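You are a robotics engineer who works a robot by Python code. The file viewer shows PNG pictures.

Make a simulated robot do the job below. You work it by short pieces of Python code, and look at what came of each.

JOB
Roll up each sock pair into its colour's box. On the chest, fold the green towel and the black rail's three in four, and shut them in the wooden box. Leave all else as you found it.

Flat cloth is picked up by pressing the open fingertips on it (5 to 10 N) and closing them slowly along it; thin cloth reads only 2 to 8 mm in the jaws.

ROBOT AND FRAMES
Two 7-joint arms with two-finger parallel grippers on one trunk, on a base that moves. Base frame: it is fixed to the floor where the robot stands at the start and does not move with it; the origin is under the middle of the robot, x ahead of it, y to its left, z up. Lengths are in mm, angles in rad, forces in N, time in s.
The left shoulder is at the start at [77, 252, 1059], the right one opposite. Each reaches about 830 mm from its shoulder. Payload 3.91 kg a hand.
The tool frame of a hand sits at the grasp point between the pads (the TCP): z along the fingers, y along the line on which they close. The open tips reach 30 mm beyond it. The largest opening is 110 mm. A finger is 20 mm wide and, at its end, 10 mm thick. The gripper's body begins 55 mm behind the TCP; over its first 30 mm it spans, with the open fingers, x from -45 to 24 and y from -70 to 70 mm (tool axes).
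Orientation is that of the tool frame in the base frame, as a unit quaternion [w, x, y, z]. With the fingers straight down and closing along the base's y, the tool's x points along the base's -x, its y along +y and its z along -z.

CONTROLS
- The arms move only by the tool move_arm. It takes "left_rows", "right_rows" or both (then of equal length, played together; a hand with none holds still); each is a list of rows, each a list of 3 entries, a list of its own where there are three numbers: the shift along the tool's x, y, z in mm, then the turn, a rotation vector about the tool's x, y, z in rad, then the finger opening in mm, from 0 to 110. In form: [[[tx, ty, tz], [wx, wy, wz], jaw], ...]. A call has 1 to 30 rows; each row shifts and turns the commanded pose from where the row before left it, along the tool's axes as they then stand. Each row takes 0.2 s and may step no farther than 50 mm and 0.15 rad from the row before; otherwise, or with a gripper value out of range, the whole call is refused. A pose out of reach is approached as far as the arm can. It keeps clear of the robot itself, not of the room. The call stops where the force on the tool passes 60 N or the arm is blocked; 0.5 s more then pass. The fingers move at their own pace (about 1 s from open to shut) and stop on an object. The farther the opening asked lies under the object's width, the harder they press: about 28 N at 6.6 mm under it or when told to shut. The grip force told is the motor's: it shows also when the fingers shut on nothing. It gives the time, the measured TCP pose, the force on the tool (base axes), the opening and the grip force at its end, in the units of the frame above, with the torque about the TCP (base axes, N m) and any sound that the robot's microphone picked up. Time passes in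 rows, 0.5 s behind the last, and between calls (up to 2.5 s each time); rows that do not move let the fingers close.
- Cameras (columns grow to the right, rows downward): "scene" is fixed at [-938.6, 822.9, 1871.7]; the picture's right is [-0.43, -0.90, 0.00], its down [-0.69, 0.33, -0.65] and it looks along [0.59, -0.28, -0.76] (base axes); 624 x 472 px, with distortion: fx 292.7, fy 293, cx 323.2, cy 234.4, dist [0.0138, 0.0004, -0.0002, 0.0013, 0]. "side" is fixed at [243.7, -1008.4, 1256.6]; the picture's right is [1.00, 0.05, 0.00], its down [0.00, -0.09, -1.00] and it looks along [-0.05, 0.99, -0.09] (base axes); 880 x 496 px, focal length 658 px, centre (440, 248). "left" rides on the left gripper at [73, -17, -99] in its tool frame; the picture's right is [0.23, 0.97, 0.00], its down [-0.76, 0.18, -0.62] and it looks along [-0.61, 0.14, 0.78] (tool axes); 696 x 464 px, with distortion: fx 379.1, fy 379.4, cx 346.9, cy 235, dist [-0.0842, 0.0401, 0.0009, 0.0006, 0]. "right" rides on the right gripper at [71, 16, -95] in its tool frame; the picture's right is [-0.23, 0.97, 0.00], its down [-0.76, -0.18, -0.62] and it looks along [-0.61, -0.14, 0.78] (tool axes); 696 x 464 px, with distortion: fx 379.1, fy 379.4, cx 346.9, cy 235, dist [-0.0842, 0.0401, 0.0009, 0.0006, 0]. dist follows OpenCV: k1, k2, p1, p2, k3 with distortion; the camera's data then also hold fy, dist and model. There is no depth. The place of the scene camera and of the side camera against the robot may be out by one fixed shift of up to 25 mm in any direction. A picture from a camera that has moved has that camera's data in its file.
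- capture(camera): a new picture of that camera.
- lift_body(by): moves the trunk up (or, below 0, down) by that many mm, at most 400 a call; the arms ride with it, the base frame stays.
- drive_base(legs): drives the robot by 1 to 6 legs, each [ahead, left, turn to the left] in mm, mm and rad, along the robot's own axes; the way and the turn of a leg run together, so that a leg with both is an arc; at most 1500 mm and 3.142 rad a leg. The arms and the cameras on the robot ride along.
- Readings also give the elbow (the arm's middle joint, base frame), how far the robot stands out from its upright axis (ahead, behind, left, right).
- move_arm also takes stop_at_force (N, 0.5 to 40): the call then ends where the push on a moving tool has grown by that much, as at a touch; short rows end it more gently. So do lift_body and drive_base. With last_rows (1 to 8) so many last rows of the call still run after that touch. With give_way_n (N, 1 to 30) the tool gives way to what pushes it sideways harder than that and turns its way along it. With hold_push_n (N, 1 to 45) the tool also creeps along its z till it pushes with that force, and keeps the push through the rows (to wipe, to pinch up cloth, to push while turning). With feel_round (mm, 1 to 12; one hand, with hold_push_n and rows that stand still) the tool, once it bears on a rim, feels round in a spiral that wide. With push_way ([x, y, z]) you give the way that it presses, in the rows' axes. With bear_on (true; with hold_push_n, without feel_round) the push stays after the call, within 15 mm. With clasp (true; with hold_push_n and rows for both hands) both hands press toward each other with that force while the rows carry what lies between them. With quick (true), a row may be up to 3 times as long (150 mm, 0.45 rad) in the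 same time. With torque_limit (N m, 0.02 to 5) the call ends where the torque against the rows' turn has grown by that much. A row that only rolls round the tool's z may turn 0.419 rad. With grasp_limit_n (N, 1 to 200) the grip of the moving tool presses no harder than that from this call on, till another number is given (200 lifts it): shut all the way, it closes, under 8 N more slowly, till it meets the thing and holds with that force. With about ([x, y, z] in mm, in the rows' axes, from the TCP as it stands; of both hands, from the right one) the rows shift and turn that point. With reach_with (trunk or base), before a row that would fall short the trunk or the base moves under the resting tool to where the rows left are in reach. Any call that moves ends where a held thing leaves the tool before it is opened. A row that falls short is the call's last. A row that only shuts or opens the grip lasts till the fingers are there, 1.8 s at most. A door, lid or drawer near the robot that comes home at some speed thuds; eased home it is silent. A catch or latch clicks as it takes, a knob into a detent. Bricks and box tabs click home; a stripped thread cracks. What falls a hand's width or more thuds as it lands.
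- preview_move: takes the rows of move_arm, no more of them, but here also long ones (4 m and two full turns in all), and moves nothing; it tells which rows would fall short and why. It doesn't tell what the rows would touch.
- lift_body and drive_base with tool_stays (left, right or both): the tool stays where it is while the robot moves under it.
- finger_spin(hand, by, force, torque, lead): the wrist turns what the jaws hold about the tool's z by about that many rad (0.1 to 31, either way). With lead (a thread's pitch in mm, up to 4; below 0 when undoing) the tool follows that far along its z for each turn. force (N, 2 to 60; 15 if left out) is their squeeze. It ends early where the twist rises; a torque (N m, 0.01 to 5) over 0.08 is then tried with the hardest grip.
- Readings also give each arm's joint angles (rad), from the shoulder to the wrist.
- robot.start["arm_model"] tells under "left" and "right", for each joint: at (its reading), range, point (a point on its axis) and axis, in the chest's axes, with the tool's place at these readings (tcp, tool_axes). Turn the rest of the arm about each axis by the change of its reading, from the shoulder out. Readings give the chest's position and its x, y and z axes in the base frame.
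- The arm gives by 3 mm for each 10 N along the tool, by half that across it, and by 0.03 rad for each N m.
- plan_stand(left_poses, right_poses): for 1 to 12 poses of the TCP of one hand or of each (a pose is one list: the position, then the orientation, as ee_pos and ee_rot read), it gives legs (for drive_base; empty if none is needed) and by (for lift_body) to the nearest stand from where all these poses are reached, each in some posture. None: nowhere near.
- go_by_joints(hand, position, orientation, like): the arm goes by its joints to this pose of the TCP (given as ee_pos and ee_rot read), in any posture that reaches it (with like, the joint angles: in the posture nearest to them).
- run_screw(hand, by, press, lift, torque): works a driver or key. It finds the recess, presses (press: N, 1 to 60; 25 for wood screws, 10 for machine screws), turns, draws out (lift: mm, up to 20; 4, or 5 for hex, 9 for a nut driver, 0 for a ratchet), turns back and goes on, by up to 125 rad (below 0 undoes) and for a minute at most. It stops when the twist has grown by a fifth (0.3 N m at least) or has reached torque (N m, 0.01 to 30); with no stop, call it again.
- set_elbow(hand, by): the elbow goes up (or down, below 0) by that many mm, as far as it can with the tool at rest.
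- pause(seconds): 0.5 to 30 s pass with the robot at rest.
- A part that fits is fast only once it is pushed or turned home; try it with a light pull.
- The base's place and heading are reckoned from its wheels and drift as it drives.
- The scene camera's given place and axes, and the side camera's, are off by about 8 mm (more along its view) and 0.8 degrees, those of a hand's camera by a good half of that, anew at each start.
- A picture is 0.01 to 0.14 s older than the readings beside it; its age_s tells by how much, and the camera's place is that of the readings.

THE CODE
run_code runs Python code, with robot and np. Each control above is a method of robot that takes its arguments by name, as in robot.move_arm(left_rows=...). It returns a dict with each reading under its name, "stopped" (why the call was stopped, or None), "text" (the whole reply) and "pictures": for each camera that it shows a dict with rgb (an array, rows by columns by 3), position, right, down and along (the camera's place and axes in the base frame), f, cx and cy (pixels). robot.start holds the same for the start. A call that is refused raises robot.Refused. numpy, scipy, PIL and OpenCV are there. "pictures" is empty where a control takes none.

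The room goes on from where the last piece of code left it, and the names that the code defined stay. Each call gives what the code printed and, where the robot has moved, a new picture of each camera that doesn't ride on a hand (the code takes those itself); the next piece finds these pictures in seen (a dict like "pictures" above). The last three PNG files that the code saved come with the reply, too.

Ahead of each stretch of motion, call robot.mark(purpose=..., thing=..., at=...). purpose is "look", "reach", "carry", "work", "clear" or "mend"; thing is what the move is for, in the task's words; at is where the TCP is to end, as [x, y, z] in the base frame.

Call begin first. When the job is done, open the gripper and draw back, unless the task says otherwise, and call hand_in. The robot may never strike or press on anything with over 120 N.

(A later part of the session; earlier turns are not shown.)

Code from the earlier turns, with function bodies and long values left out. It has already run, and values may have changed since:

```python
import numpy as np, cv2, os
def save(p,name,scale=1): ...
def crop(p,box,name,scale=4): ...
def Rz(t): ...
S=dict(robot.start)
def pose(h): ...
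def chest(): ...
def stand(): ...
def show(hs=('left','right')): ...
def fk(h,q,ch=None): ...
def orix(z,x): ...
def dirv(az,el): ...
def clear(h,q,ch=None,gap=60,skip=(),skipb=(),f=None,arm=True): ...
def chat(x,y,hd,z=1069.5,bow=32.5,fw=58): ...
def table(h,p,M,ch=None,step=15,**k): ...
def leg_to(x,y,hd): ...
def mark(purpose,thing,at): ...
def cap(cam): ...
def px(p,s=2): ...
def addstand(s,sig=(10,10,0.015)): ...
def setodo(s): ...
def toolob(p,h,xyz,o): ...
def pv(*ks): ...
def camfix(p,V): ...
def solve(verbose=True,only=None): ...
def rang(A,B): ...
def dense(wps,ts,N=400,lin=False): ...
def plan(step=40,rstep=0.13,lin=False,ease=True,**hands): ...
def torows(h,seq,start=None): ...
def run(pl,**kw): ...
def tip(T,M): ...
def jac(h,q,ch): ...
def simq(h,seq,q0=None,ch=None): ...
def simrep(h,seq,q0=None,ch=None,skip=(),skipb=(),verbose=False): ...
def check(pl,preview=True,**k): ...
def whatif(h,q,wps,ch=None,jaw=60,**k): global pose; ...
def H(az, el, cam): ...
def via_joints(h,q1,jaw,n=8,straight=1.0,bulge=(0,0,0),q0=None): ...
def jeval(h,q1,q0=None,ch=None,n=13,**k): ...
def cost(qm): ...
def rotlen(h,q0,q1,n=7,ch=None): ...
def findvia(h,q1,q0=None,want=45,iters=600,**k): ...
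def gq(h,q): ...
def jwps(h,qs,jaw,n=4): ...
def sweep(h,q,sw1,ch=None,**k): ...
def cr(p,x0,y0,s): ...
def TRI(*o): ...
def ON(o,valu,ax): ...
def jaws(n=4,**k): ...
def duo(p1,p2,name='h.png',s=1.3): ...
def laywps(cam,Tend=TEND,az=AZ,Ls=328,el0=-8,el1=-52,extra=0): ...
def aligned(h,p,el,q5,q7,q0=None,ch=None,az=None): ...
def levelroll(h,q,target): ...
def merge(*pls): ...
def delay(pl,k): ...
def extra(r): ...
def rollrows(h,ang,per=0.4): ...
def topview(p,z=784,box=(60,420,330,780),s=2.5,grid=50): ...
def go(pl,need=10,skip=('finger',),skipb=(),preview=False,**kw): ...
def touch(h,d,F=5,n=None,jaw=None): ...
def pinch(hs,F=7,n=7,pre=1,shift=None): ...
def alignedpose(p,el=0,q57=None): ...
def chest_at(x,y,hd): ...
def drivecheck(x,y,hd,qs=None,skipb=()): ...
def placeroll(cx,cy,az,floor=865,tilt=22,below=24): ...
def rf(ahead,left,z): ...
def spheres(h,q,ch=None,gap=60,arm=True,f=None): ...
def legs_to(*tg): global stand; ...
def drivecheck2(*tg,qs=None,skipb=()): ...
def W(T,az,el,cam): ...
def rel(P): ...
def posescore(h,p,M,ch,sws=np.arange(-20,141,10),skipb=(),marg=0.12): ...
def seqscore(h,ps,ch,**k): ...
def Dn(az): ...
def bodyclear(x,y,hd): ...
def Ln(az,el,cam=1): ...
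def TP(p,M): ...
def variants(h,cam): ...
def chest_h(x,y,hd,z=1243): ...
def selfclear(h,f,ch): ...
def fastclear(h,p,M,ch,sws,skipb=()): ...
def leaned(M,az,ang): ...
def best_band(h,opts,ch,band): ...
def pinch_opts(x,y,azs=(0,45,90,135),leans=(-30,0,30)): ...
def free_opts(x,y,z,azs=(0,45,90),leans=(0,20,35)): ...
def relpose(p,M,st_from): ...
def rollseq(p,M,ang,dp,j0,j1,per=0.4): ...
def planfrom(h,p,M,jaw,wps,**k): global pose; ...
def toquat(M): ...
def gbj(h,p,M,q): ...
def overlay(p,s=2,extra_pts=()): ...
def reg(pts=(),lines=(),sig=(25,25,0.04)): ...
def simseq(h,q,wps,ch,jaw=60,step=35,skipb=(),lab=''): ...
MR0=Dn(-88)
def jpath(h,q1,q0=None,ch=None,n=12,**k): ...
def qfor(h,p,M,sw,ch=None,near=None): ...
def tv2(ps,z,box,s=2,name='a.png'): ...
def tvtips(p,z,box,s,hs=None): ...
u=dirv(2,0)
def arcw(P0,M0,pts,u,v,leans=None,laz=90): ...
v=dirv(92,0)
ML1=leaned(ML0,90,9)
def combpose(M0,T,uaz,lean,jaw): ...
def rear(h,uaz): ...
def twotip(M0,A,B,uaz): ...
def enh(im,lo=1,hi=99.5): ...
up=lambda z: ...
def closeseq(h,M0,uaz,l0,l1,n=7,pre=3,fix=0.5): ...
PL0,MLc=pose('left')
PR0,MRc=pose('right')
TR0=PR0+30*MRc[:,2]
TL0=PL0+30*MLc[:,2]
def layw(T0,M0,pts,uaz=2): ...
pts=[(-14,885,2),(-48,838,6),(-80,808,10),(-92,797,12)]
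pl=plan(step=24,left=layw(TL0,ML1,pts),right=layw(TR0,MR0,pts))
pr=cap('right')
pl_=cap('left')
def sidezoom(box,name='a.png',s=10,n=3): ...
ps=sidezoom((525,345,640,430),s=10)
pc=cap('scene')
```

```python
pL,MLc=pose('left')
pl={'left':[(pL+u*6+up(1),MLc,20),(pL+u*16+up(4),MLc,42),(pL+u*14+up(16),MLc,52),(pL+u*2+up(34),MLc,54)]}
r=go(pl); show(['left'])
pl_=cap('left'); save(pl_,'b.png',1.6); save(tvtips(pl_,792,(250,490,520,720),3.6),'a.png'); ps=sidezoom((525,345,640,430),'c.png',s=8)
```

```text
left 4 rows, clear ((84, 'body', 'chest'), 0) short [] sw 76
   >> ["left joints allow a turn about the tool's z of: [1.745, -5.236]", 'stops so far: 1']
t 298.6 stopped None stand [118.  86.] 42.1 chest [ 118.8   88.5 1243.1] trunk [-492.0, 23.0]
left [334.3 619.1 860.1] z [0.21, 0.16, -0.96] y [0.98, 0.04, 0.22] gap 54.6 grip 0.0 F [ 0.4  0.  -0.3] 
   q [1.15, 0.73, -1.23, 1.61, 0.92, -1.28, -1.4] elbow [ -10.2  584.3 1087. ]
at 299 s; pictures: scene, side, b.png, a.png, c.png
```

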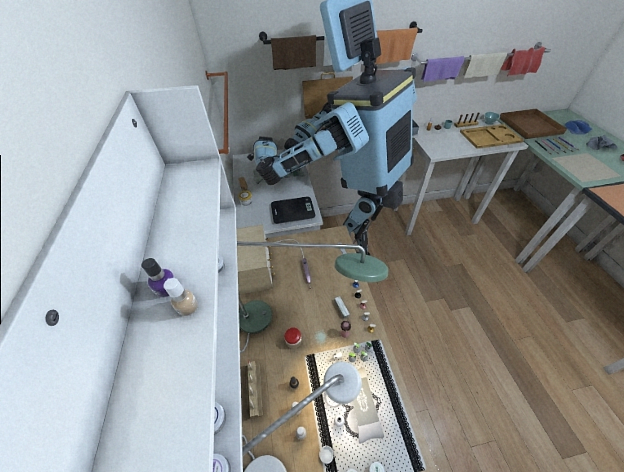

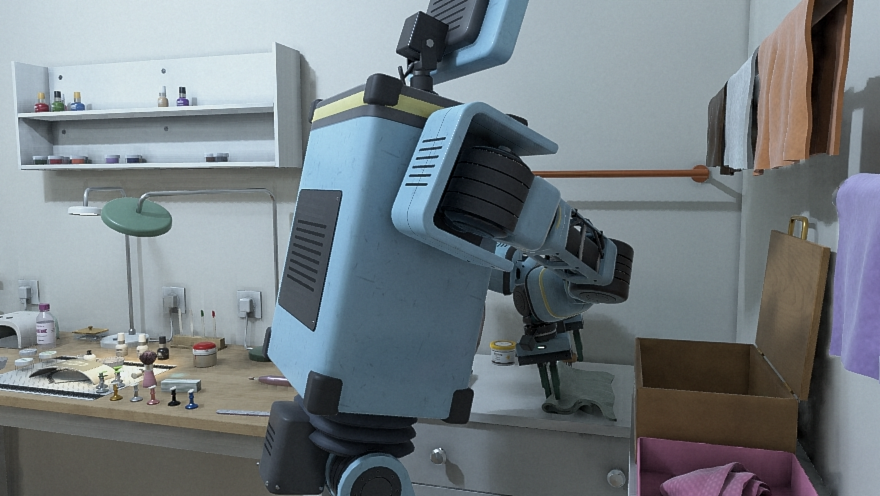

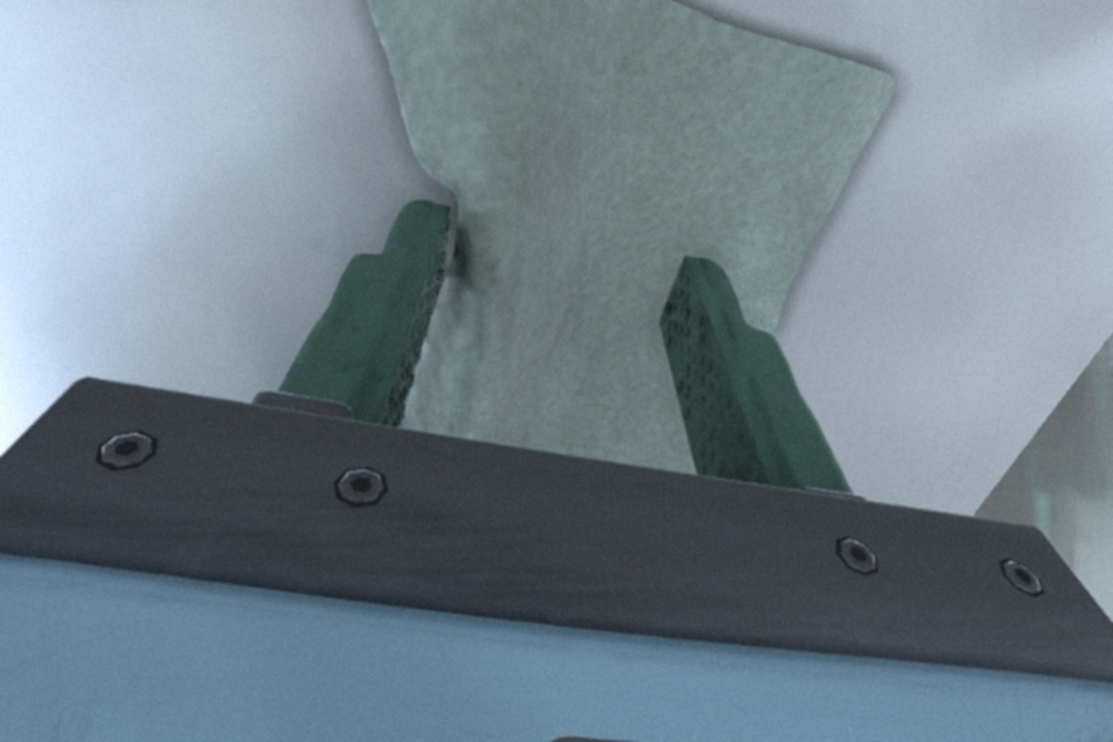

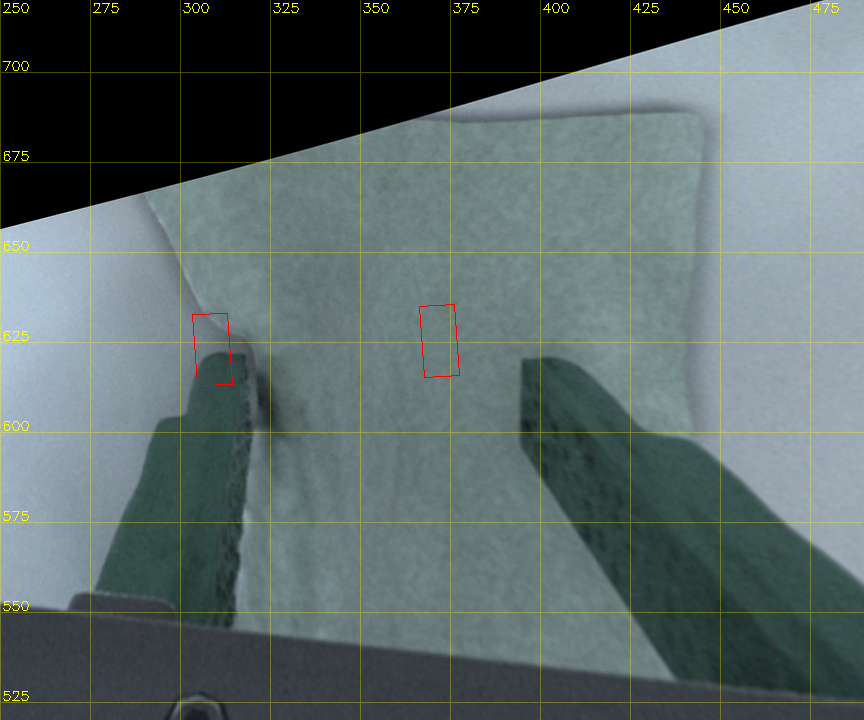

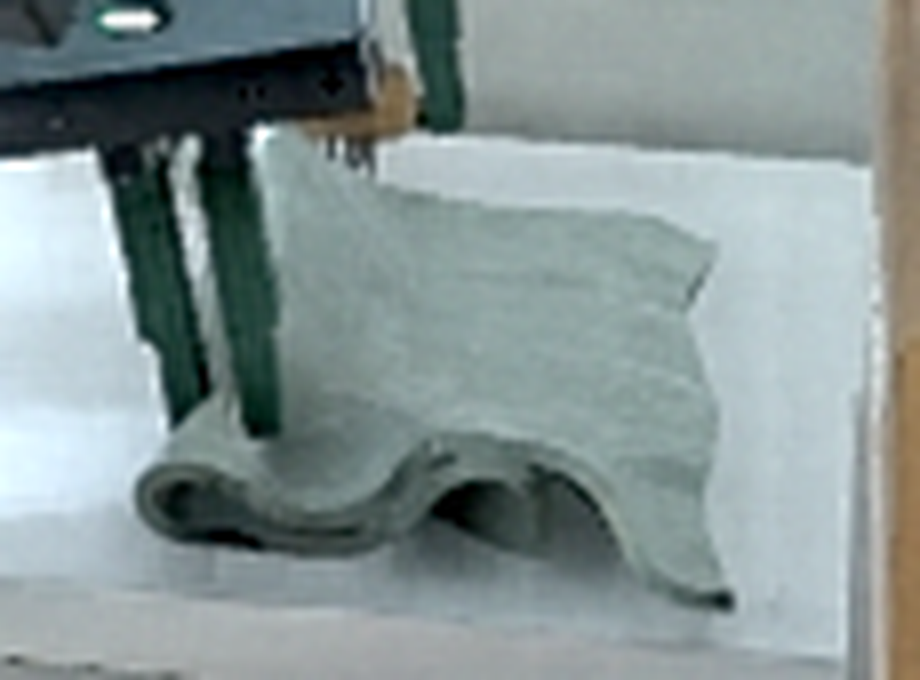

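```python
mark('clear','green towel',[300,448,880])
pR,MRc=pose('right'); T=pR+30*MRc[:,2]
def Lp(T,l,j,M0=MR0): M=leaned(M0,2,l); return (tip(T,M),M,j)
seq=[Lp(T-u*8+up(3),9,0),Lp(T-u*18+up(4),5,0),Lp(T-u*24+up(2),2,0),Lp(T-u*30+up(3),0,20),Lp(T-u*38+up(8),0,42),Lp(T-u*38+up(24),0,52),Lp(T-u*28+up(50),0,60),Lp(T-u*12+up(72),0,64)]
pL,MLc=pose('left')
plL=plan(step=12,left=[(pL+[5,5,50],ML1,64)])
r=go(merge({'right':seq},delay(plL,3))); show()
pr=cap('right'); pl_=cap('left'); duo(pl_,pr,'b.png',1.2)
tv2([pl_,pr],792,(230,500,350,720),2.3); ps=sidezoom((515,345,640,430),'c.png',s=8)
```

```text
right 9 rows, clear ((71, 'upper', 'wbF'), 3) short [] sw 79
left 9 rows, clear ((115, 'body', 'chest'), 0) short [] sw 75
   >> ["left joints allow a turn about the tool's z of: [1.571, -5.236]", "right joints allow a turn about the tool's z of: [2.618, -3.491]", 'stops so far: 1']
t 300.9 stopped None stand [118.  86.] 42.1 chest [ 117.8   88.4 1243.6] trunk [-492.0, 23.0]
left [339.6 624.  910.7] z [-0.0, 0.15, -0.99] y [1.0, 0.04, 0.0] gap 63.6 grip 0.1 F [ 0.3  0.3 -0.3] 
   q [1.3, 0.64, -1.25, 1.51, 1.03, -1.57, -1.46] elbow [  31.7  589.7 1113.1]
right [310.3 447.1 899.5] z [0.0, 0.0, -1.0] y [-1.0, -0.04, -0.0] gap 63.6 grip 0.2 F [ 0.2 -0.5  0.4] 
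   q [1.46, -0.18, -1.64, 1.26, 1.26, -1.46, 0.6] elbow [ 468.   184.3 1131.9]
at 301 s; pictures: scene, side, b.png, a.png, c.png
```

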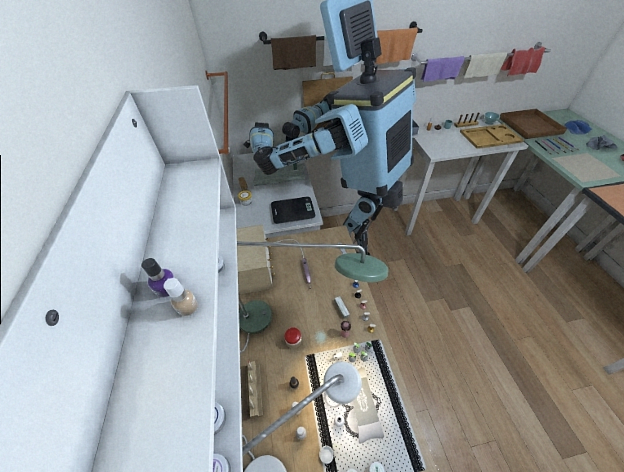

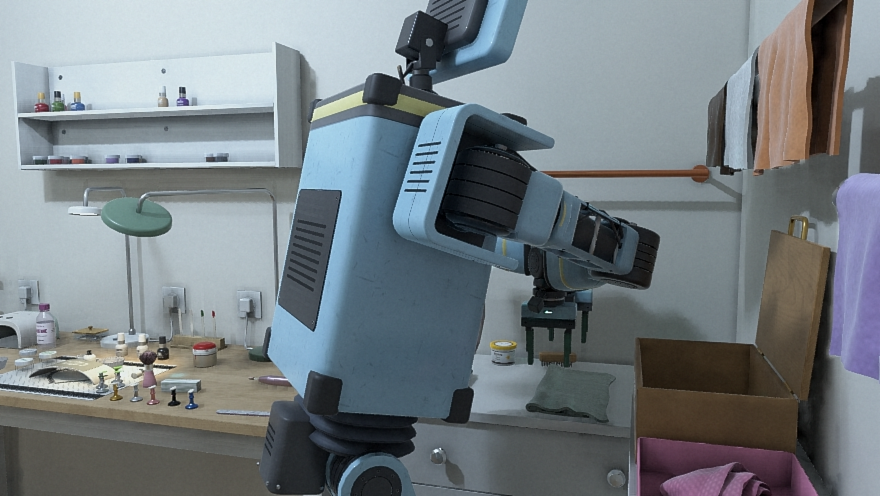

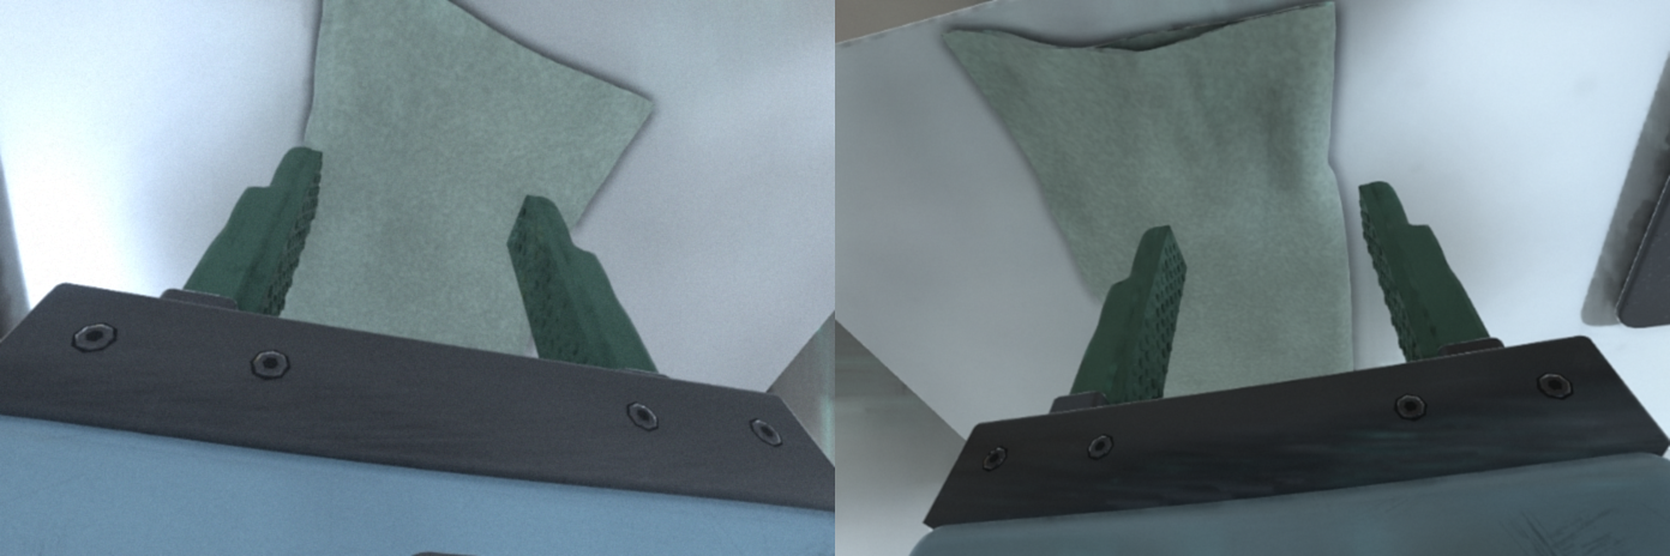

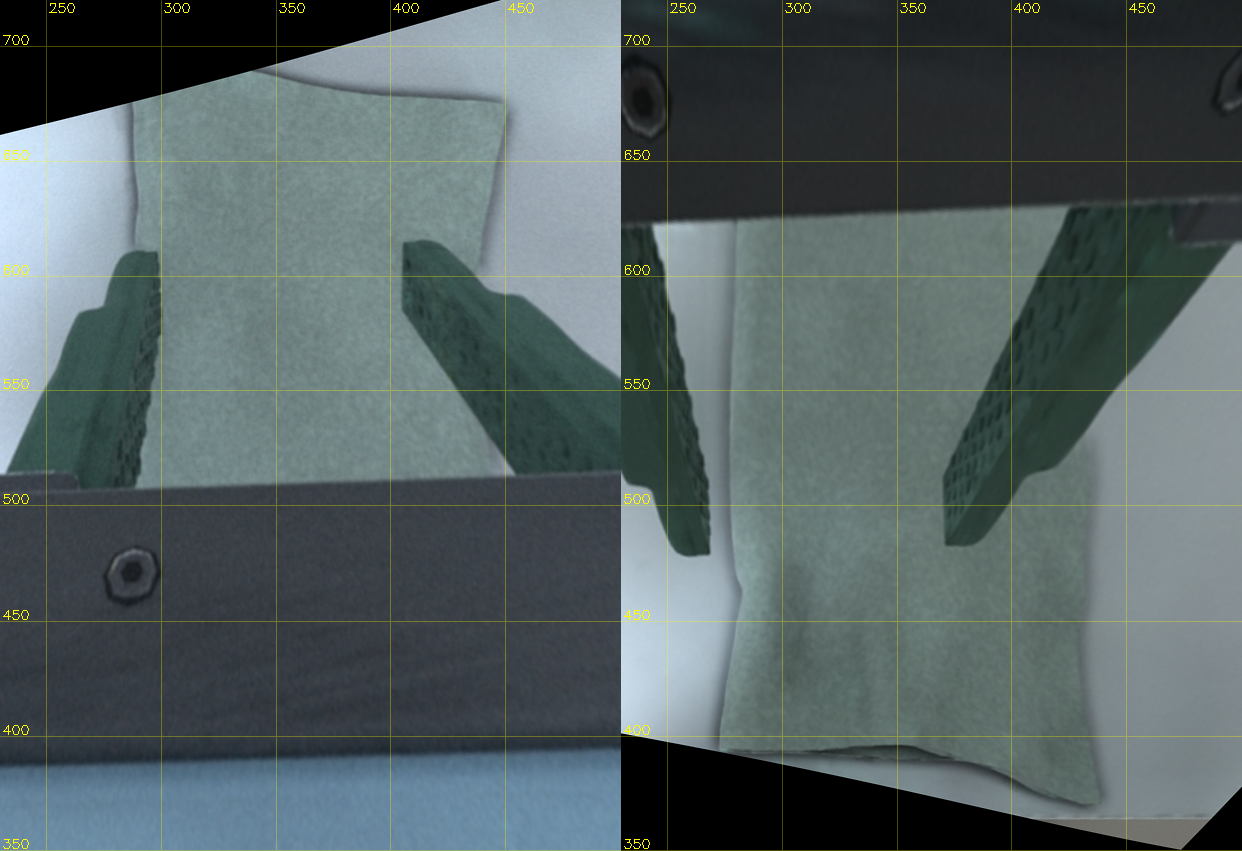

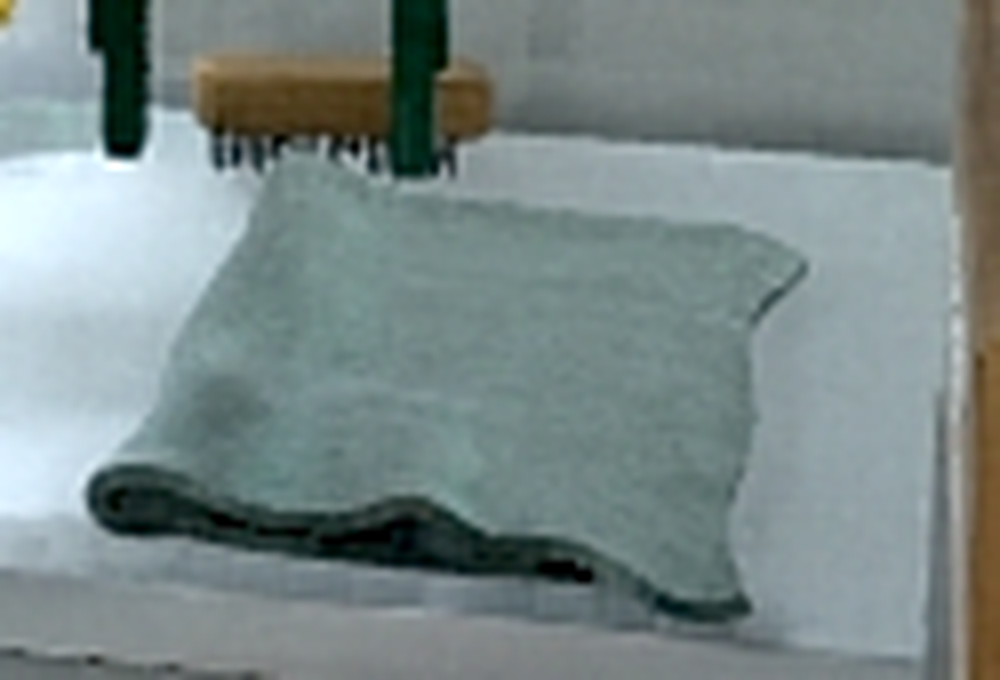

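```python
save(enh(pr['rgb'][0:150,60:460]),'a.png',3.4)
sx,sy,st=stand(); hd=np.degrees(st)
def relp(a_,l_,z_,stn=None):
    x_,y_,t_=(stand() if stn is None else (stn[0],stn[1],np.radians(stn[2]))); return np.array([x_,y_,0])+Rz(t_)@[a_,l_,z_]
qR0=np.array(S['right_joint angles']); ch=chest()
for a_,l_,z_,el in ((420,-200,1090,0),(400,-220,1060,-20),(380,-200,1050,-45),(430,-170,1120,15)):
    P=relp(a_,l_,z_); print(P)
    q=simseq('right',qR0,[([370,370,1000],H(hd-20,-75,1),62),(P,H(hd,el,1),62)],ch,lab=str(el)); print('     E',fk('right',q)['E'])
    for B in((150,30,5),(120,40,10)): drivecheck2(B,qs={'right':q,'left':qfor('left',np.array([380,450,1130.]),Dn(200),80)})
ML2=Dn(182)
qL=simseq('left',np.array(S['left_joint angles']),[([348,560,880],Dn(160),70),([348,535,822],ML2,70)],ch,lab='pinch')
qL=simseq('left',qL,[([348,560,900],ML2,0),([348,620,985],ML2,0),([348,590,960],ML2,0),([348,480,870],leaned(ML2,92,10),0),([348,410,830],leaned(ML2,92,25),0)],ch,lab='lay')
```

```text
[ 563.8  219.6 1090. ]
    0 right 16 clear ((-66, 'upper', 'btow'), 11) self 23 short [12, 13] jm 0.01 minq4 1.35 sw [81, 101, 127] [2.1, 0.6, -2.6, 2.5, -0.3, -1.9, 0.7]
     E [ 627.2  -25.1 1289.2]
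{'left': ((-23, 'wrist', 'btow'), 0, 15), 'right': ((-66, 'upper', 'btow'), 0, 0)}
{'left': ((20, 'wrist', 'btow'), 0, 15), 'right': ((-66, 'upper', 'btow'), 0, 0)}
[ 562.4  191.3 1060. ]
    -20 right 14 clear ((-66, 'upper', 'btow'), 9) self 23 short [10, 11, 12, 13] jm 0.01 minq4 1.35 sw [81, 98, 114] [2.0, 0.8, -2.4, 2.5, -0.1, -1.6, 0.5]
     E [ 635.4  -96.7 1261.3]
{'left': ((-23, 'wrist', 'btow'), 0, 15), 'right': ((-65, 'upper', 'btow'), 0, 0)}
{'left': ((20, 'wrist', 'btow'), 0, 15), 'right': ((-65, 'upper', 'btow'), 0, 0)}
[ 534.2  192.8 1050. ]
    -45 right 13 clear ((-60, 'upper', 'btow'), 10) self 22 short [11, 12] jm 0.02 minq4 1.34 sw [81, 94, 100] [1.9, 0.9, -1.9, 2.5, 0.6, -1.5, 0.2]
     E [ 635.  -111.  1253.8]
{'left': ((-23, 'wrist', 'btow'), 0, 15), 'right': ((-58, 'upper', 'btow'), 0, 0)}
{'left': ((20, 'wrist', 'btow'), 0, 15), 'right': ((-58, 'upper', 'btow'), 0, 0)}
[ 551.1  248.6 1120. ]
    15 right 18 clear ((-49, 'upper', 'btow'), 12) self 23 short [] jm 0.0 minq4 1.36 sw [81, 104, 114] [1.8, 0.6, -2.3, 2.4, -0.6, -2.0, 0.4]
     E [ 630.5  -23.  1234.1]
{'left': ((-23, 'wrist', 'btow'), 0, 15), 'right': ((-38, 'upper', 'btow'), 0, 0)}
{'left': ((20, 'wrist', 'btow'), 0, 15), 'right': ((-38, 'upper', 'btow'), 0, 0)}
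    pinch left 14 clear ((96, 'body', 'chest'), 13) self 94 short [] jm 0.35 minq4 1.49 sw [74, 65, 59] [1.0, 0.5, -1.0, 1.5, 0.9, -1.6, 0.1]
    lay left 14 clear ((80, 'body', 'chest'), 13) self 66 short [] jm 0.12 minq4 1.49 sw [59, 59, 56] [1.0, 0.3, -1.4, 1.7, 0.4, -1.9, 0.6]
at 301 s; pictures: a.png
```

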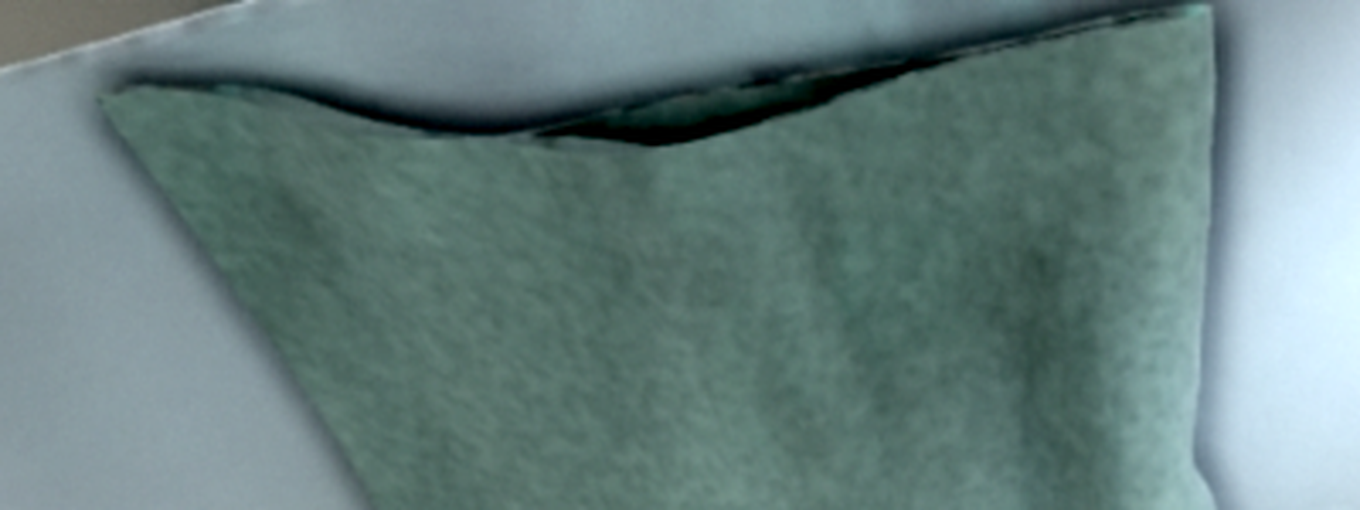

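```python
for P in ([440,240,1020],[430,260,1015],[450,200,1020]):
    q=simseq('right',qR0,[([360,370,985],Dn(-80),62),(P,Dn(-65),62)],ch); print('     E',fk('right',q)['E'])
    for B in((150,30,5),(120,40,10)): drivecheck2(B,qs={'right':q,'left':qfor('left',np.array([380,450,1020.]),Dn(200),70)})
```

```text
right 10 clear ((-3, 'upper', 'lid'), 9) self 23 short [] jm 0.27 minq4 1.34 sw [80, 83, 84] [1.6, 0.6, -1.5, 2.2, 1.5, -1.6, 0.3]
     E [ 624.3   -6.9 1196.2]
{'left': ((6, 'wrist', 'btow'), 0, 15), 'right': ((0, 'upper', 'btow'), 0, 0)}
{'left': ((21, 'finger', 'wbF'), 0, 8), 'right': ((0, 'upper', 'btow'), 0, 0)}
     right 9 clear ((1, 'upper', 'lid'), 8) self 23 short [] jm 0.27 minq4 1.34 sw [80, 82, 84] [1.6, 0.5, -1.5, 2.1, 1.4, -1.6, 0.3]
     E [ 617.6   15.5 1193.1]
{'left': ((6, 'wrist', 'btow'), 0, 15), 'right': ((3, 'upper', 'btow'), 0, 0)}
{'left': ((21, 'finger', 'wbF'), 0, 8), 'right': ((3, 'upper', 'btow'), 0, 0)}
     right 11 clear ((-2, 'upper', 'btow'), 10) self 23 short [] jm 0.23 minq4 1.34 sw [80, 83, 85] [1.6, 0.7, -1.5, 2.3, 1.5, -1.6, 0.3]
     E [ 631.8  -48.8 1197.9]
{'left': ((6, 'wrist', 'btow'), 0, 15), 'right': ((-2, 'upper', 'btow'), 0, 0)}
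{'left': ((21, 'finger', 'wbF'), 0, 8), 'right': ((-2, 'upper', 'btow'), 0, 0)}
at 301 s; pictures: none, as the robot has not moved
```

```python
for a_,l_,z_,el,sw in ((380,-130,1040,-65,62),(400,-130,1060,-50,60),(400,-150,1060,-50,50),(410,-120,1070,-35,55),(400,-170,1060,-40,45)):
    P=relp(a_,l_,z_); M=H(hd+10,el,1)
    try: q=qfor('right',P,M,sw)
    except Exception as e: print('no ik',a_,l_,z_,el,sw); continue
    print(np.round(P),el,sw,np.round(q,2).tolist(),fk('right',q)['E'],round(selfclear('right',fk('right',q),chest()))); jpath('right',q)
    for B in((130,30,5),(110,40,10)): drivecheck2(B,qs={'right':q,'left':qfor('left',np.array([330,430,1030.]),Dn(200),70)})
```

```text
[ 487.  245. 1040.] -65 62 [1.19, 0.63, -1.04, 2.36, 0.87, -1.88, -0.36] [ 599.7  -51.6 1090.8] 114
   jpath right ((22, 'finger', 'wbL'), np.float64(0.75), [443.0, 311.0, 998.0]) mid [392.0, 365.0, 959.0]
{'left': ((31, 'finger', 'wbF'), 0, 11), 'right': ((27, 'finger', 'wbF'), 0, 1)}
{'left': ((31, 'finger', 'wbF'), 0, 15), 'right': ((27, 'finger', 'wbF'), 0, 1)}
[ 502.  258. 1060.] -50 60 [1.11, 0.65, -1.0, 2.44, 0.58, -1.82, -0.43] [ 592.8  -63.7 1075.6] 115
   jpath right ((27, 'finger', 'wbF'), np.float64(0.83), [471.0, 305.0, 1023.0]) mid [397.0, 377.0, 960.0]
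{'left': ((31, 'finger', 'wbF'), 0, 11), 'right': ((42, 'finger', 'wbF'), 0, 0)}
{'left': ((31, 'finger', 'wbF'), 0, 15), 'right': ((42, 'finger', 'wbF'), 0, 0)}
[ 515.  243. 1060.] -50 50 [0.92, 0.6, -0.78, 2.46, 0.52, -1.88, -0.62] [ 565.5  -76.7 1033.7] 110
   jpath right ((6, 'upper', 'wbR'), np.float64(0.75), [455.0, 323.0, 1008.0]) mid [386.0, 380.0, 964.0]
{'left': ((31, 'finger', 'wbF'), 0, 11), 'right': ((42, 'finger', 'wbR'), 0, 10)}
{'left': ((31, 'finger', 'wbF'), 0, 15), 'right': ((42, 'finger', 'wbR'), 0, 11)}
[ 503.  272. 1070.] -35 55 [0.96, 0.61, -0.99, 2.49, 0.2, -1.73, -0.52] [ 569.4  -72.5 1039. ] 99
   jpath right ((10, 'upper', 'wbR'), np.float64(0.75), [450.0, 344.0, 1003.0]) mid [390.0, 392.0, 951.0]
{'left': ((31, 'finger', 'wbF'), 0, 11), 'right': ((49, 'finger', 'wbR'), 0, 12)}
{'left': ((31, 'finger', 'wbF'), 0, 15), 'right': ((49, 'finger', 'wbR'), 0, 14)}
no ik 400 -170 1060 -40 45
at 301 s; pictures: none, as the robot has not moved
```

```python
P=relp(410,-130,1062); M=H(hd+10,-50,1); q=qfor('right',P,M,61); assert jpath('right',q)>20
mark('clear','green towel',P)
r=gbj('right',P,M,q)
mark('reach','green towel',[348,535,820])
r=go(plan(step=25,rstep=0.14,left=[([346,570,895],Dn(150),70),([348,535,868],ML2,70)])); show()
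pl_=cap('left'); save(pl_,'b.png',1.5); save(tvtips(pl_,792,(250,490,360,720),2.5),'a.png')
```

```text
jpath right ((22, 'finger', 'wbF'), np.float64(0.83), [478.0, 311.0, 1025.0]) mid [403.0, 381.0, 961.0]
   >> ['stops so far: 1']
left 13 rows, clear ((127, 'cam', 'wallY'), 0) short [] sw 59
   >> ["left joints allow a turn about the tool's z of: [3.316, -3.316]", 'stops so far: 1']
t 306.8 stopped None stand [118.  86.] 42.1 chest [ 118.4   88.7 1243.5] trunk [-492.0, 23.0]
left [347.9 534.6 867.9] z [-0.0, 0.0, -1.0] y [-0.04, 1.0, 0.0] gap 69.4 grip 0.1 F [ 0.4  0.2 -0.3] 
   q [1.04, 0.51, -1.02, 1.59, 0.93, -1.68, 0.16] elbow [  40.1  547.3 1043. ]
right [ 509.8  265.1 1061.6] z [0.4, 0.51, -0.76] y [-0.47, -0.6, -0.64] gap 63.6 grip 0.0 F [ 0.4 -0.2  0.2] 
   q [1.14, 0.65, -1.01, 2.4, 0.59, -1.79, -0.44] elbow [ 596.5  -61.7 1081. ]
at 307 s; pictures: scene, side, b.png, a.png
```

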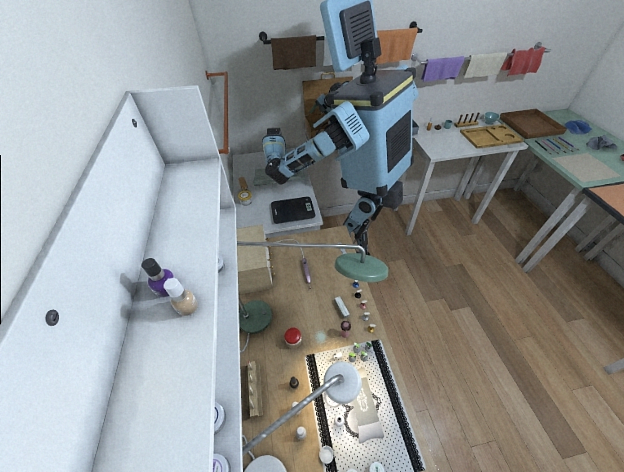

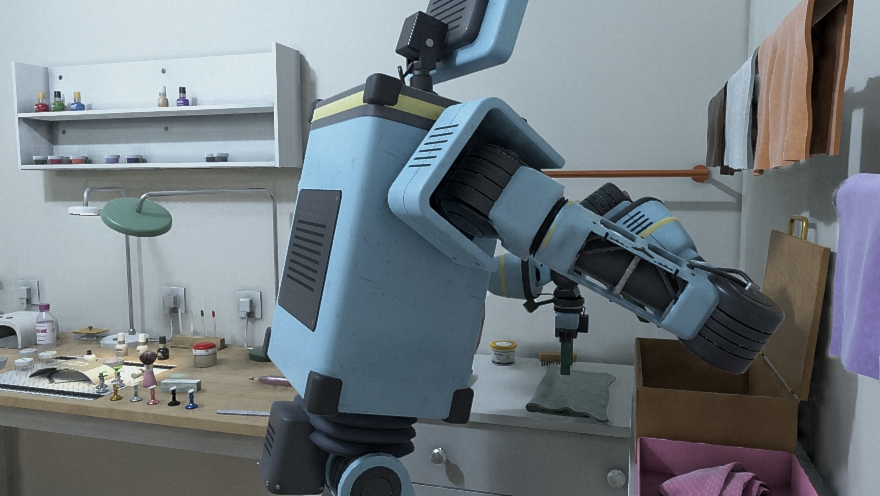

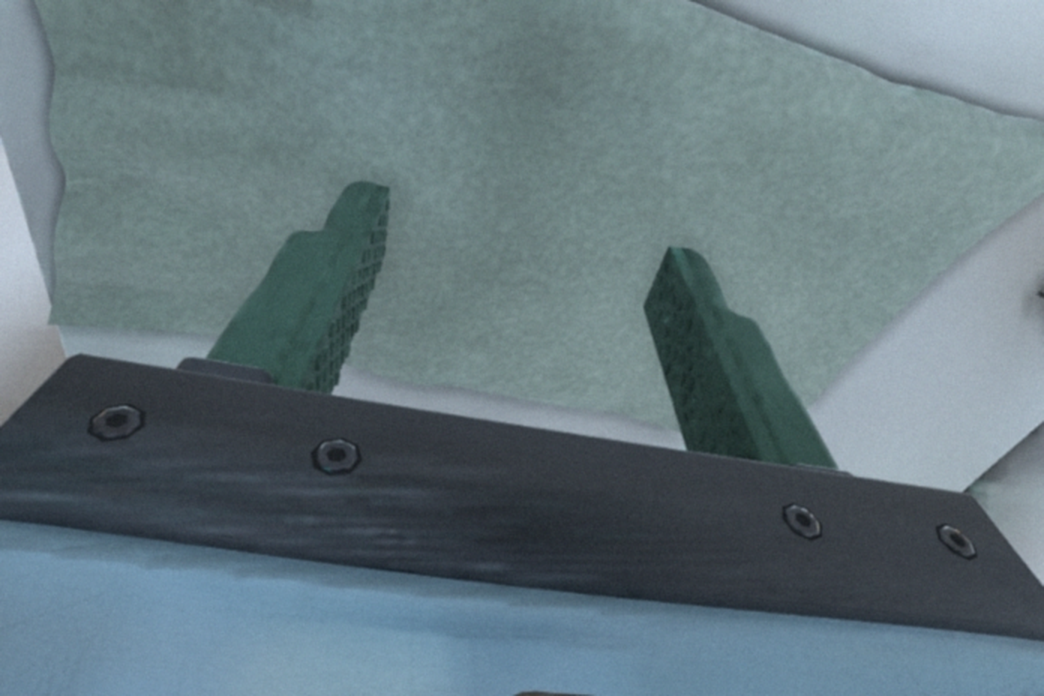

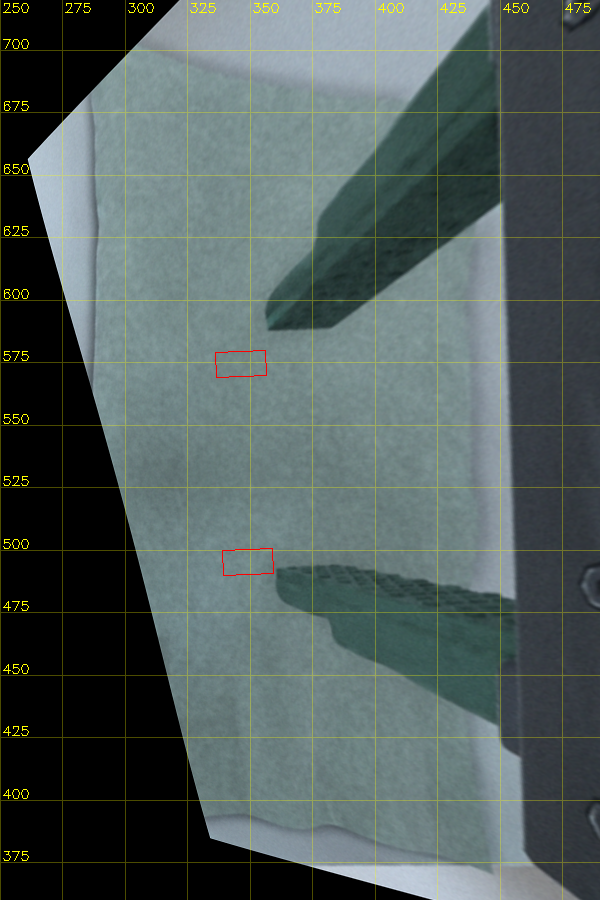

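```python
ML2=Dn(179.5)
r=go(plan(step=18,left=[([355,539,826],ML2,70)]))
r=pinch(['left'],F=7,n=7,pre=3); show(['left'])
pl_=cap('left'); save(pl_,'b.png',1.5); ps=sidezoom((515,345,640,430),'c.png',s=8)
```

```text
left 4 rows, clear ((100, 'body', 'chest'), 3) short [] sw 60
   >> ["left joints allow a turn about the tool's z of: [3.142, -3.665]", 'stops so far: 1']
   >> ["left joints allow a turn about the tool's z of: [3.142, -3.665]", 'stops so far: 1']
t 311.5 stopped None stand [118.  86.] 42.1 chest [ 118.1   87.8 1243.3] trunk [-492.0, 23.0]
left [355.4 539.2 819.8] z [0.0, 0.0, -1.0] y [0.02, 1.0, 0.0] gap 9.8 grip 27.4 F [ 0.2 -0.1  7.1] 
   q [1.01, 0.47, -1.06, 1.45, 0.88, -1.56, 0.05] elbow [  47.3  535.8 1030.9]
at 312 s; pictures: scene, side, b.png, c.png
```

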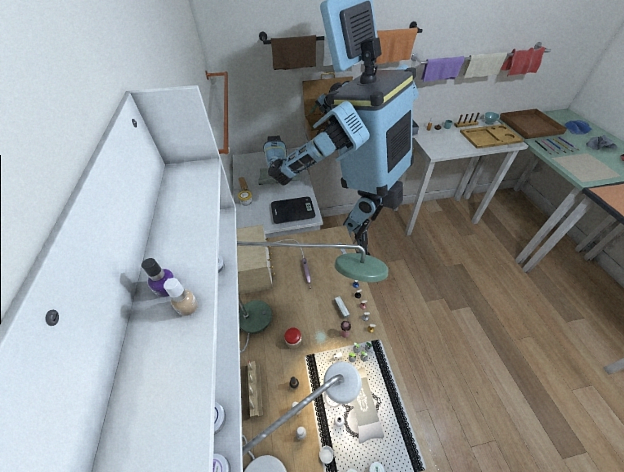

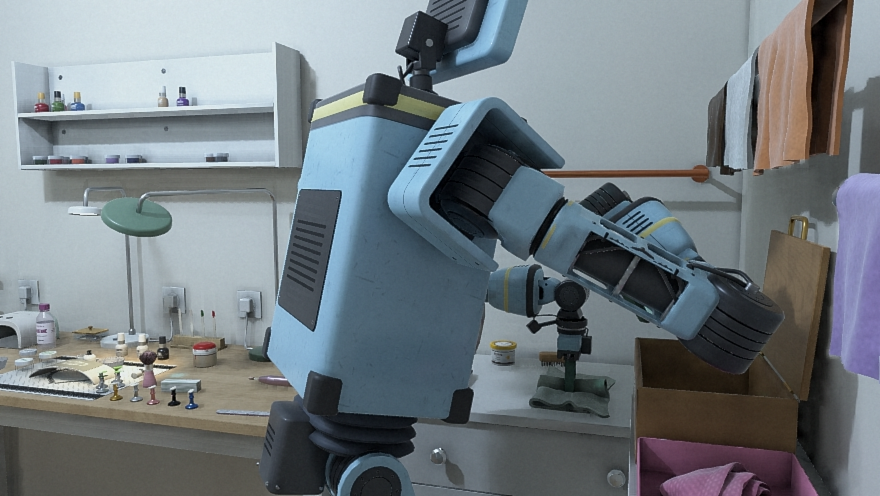

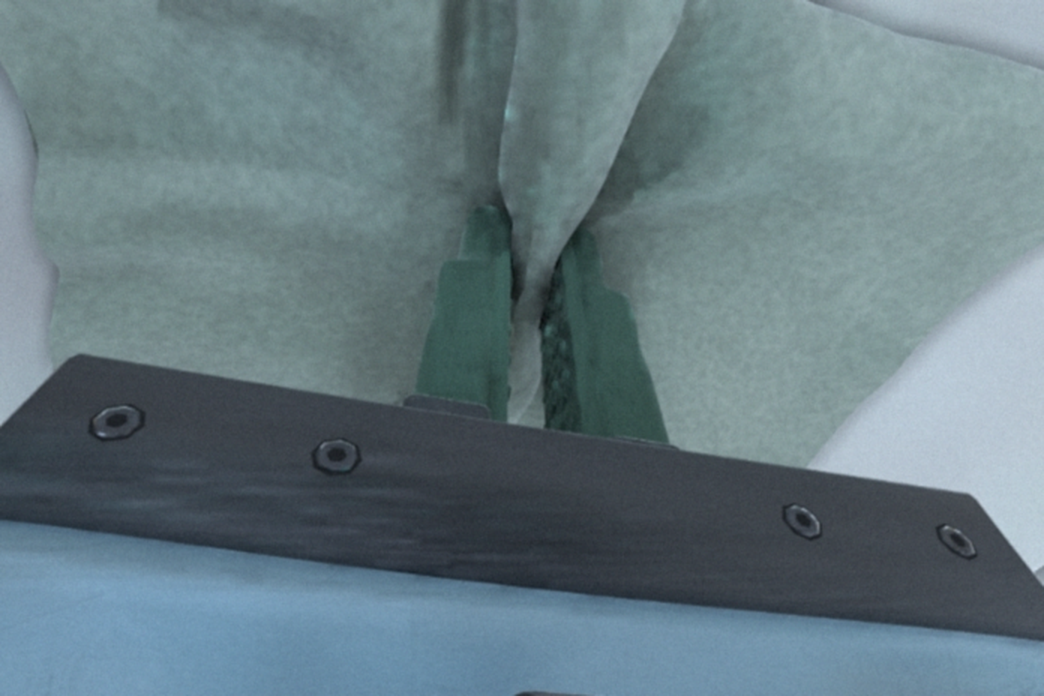

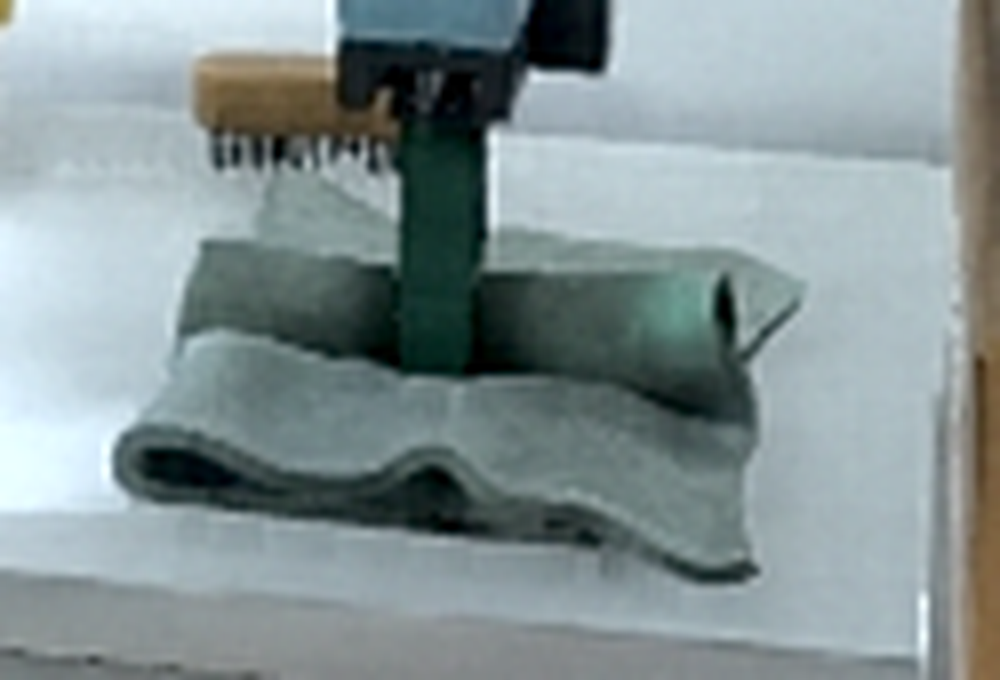

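```python
mark('work','green towel',[355,420,830])
r=go(plan(step=24,left=[([355,545,860],ML2,0),([355,580,930],ML2,0),([355,625,972],ML2,0)])); show(['left'])
pl_=cap('left'); pr=cap('right'); duo(pl_,pr,'b.png',1.2); ps=sidezoom((505,290,640,430),'c.png',s=7); pc=cap('scene'); crop(pc,(235,125,325,200),'a.png',10)
```

```text
left 9 rows, clear ((84, 'wrist', 'orail'), 8) short [] sw 59
   >> ["left joints allow a turn about the tool's z of: [2.967, -3.142]", 'stops so far: 1']
   off left [-1.4 -0.1 -3.5] 0.002
t 313.8 stopped None stand [118.  86.] 42.1 chest [ 118.2   88.3 1243.3] trunk [-492.0, 23.0]
left [353.6 624.9 968.5] z [0.0, 0.0, -1.0] y [0.01, 1.0, 0.0] gap 9.4 grip 26.2 F [ 0.2 -0.1 -0.7] 
   q [1.24, 0.55, -0.92, 1.44, 1.05, -1.81, -0.08] elbow [  54.2  577.6 1099.9]
at 315 s; pictures: scene, side, b.png, c.png, a.png
```

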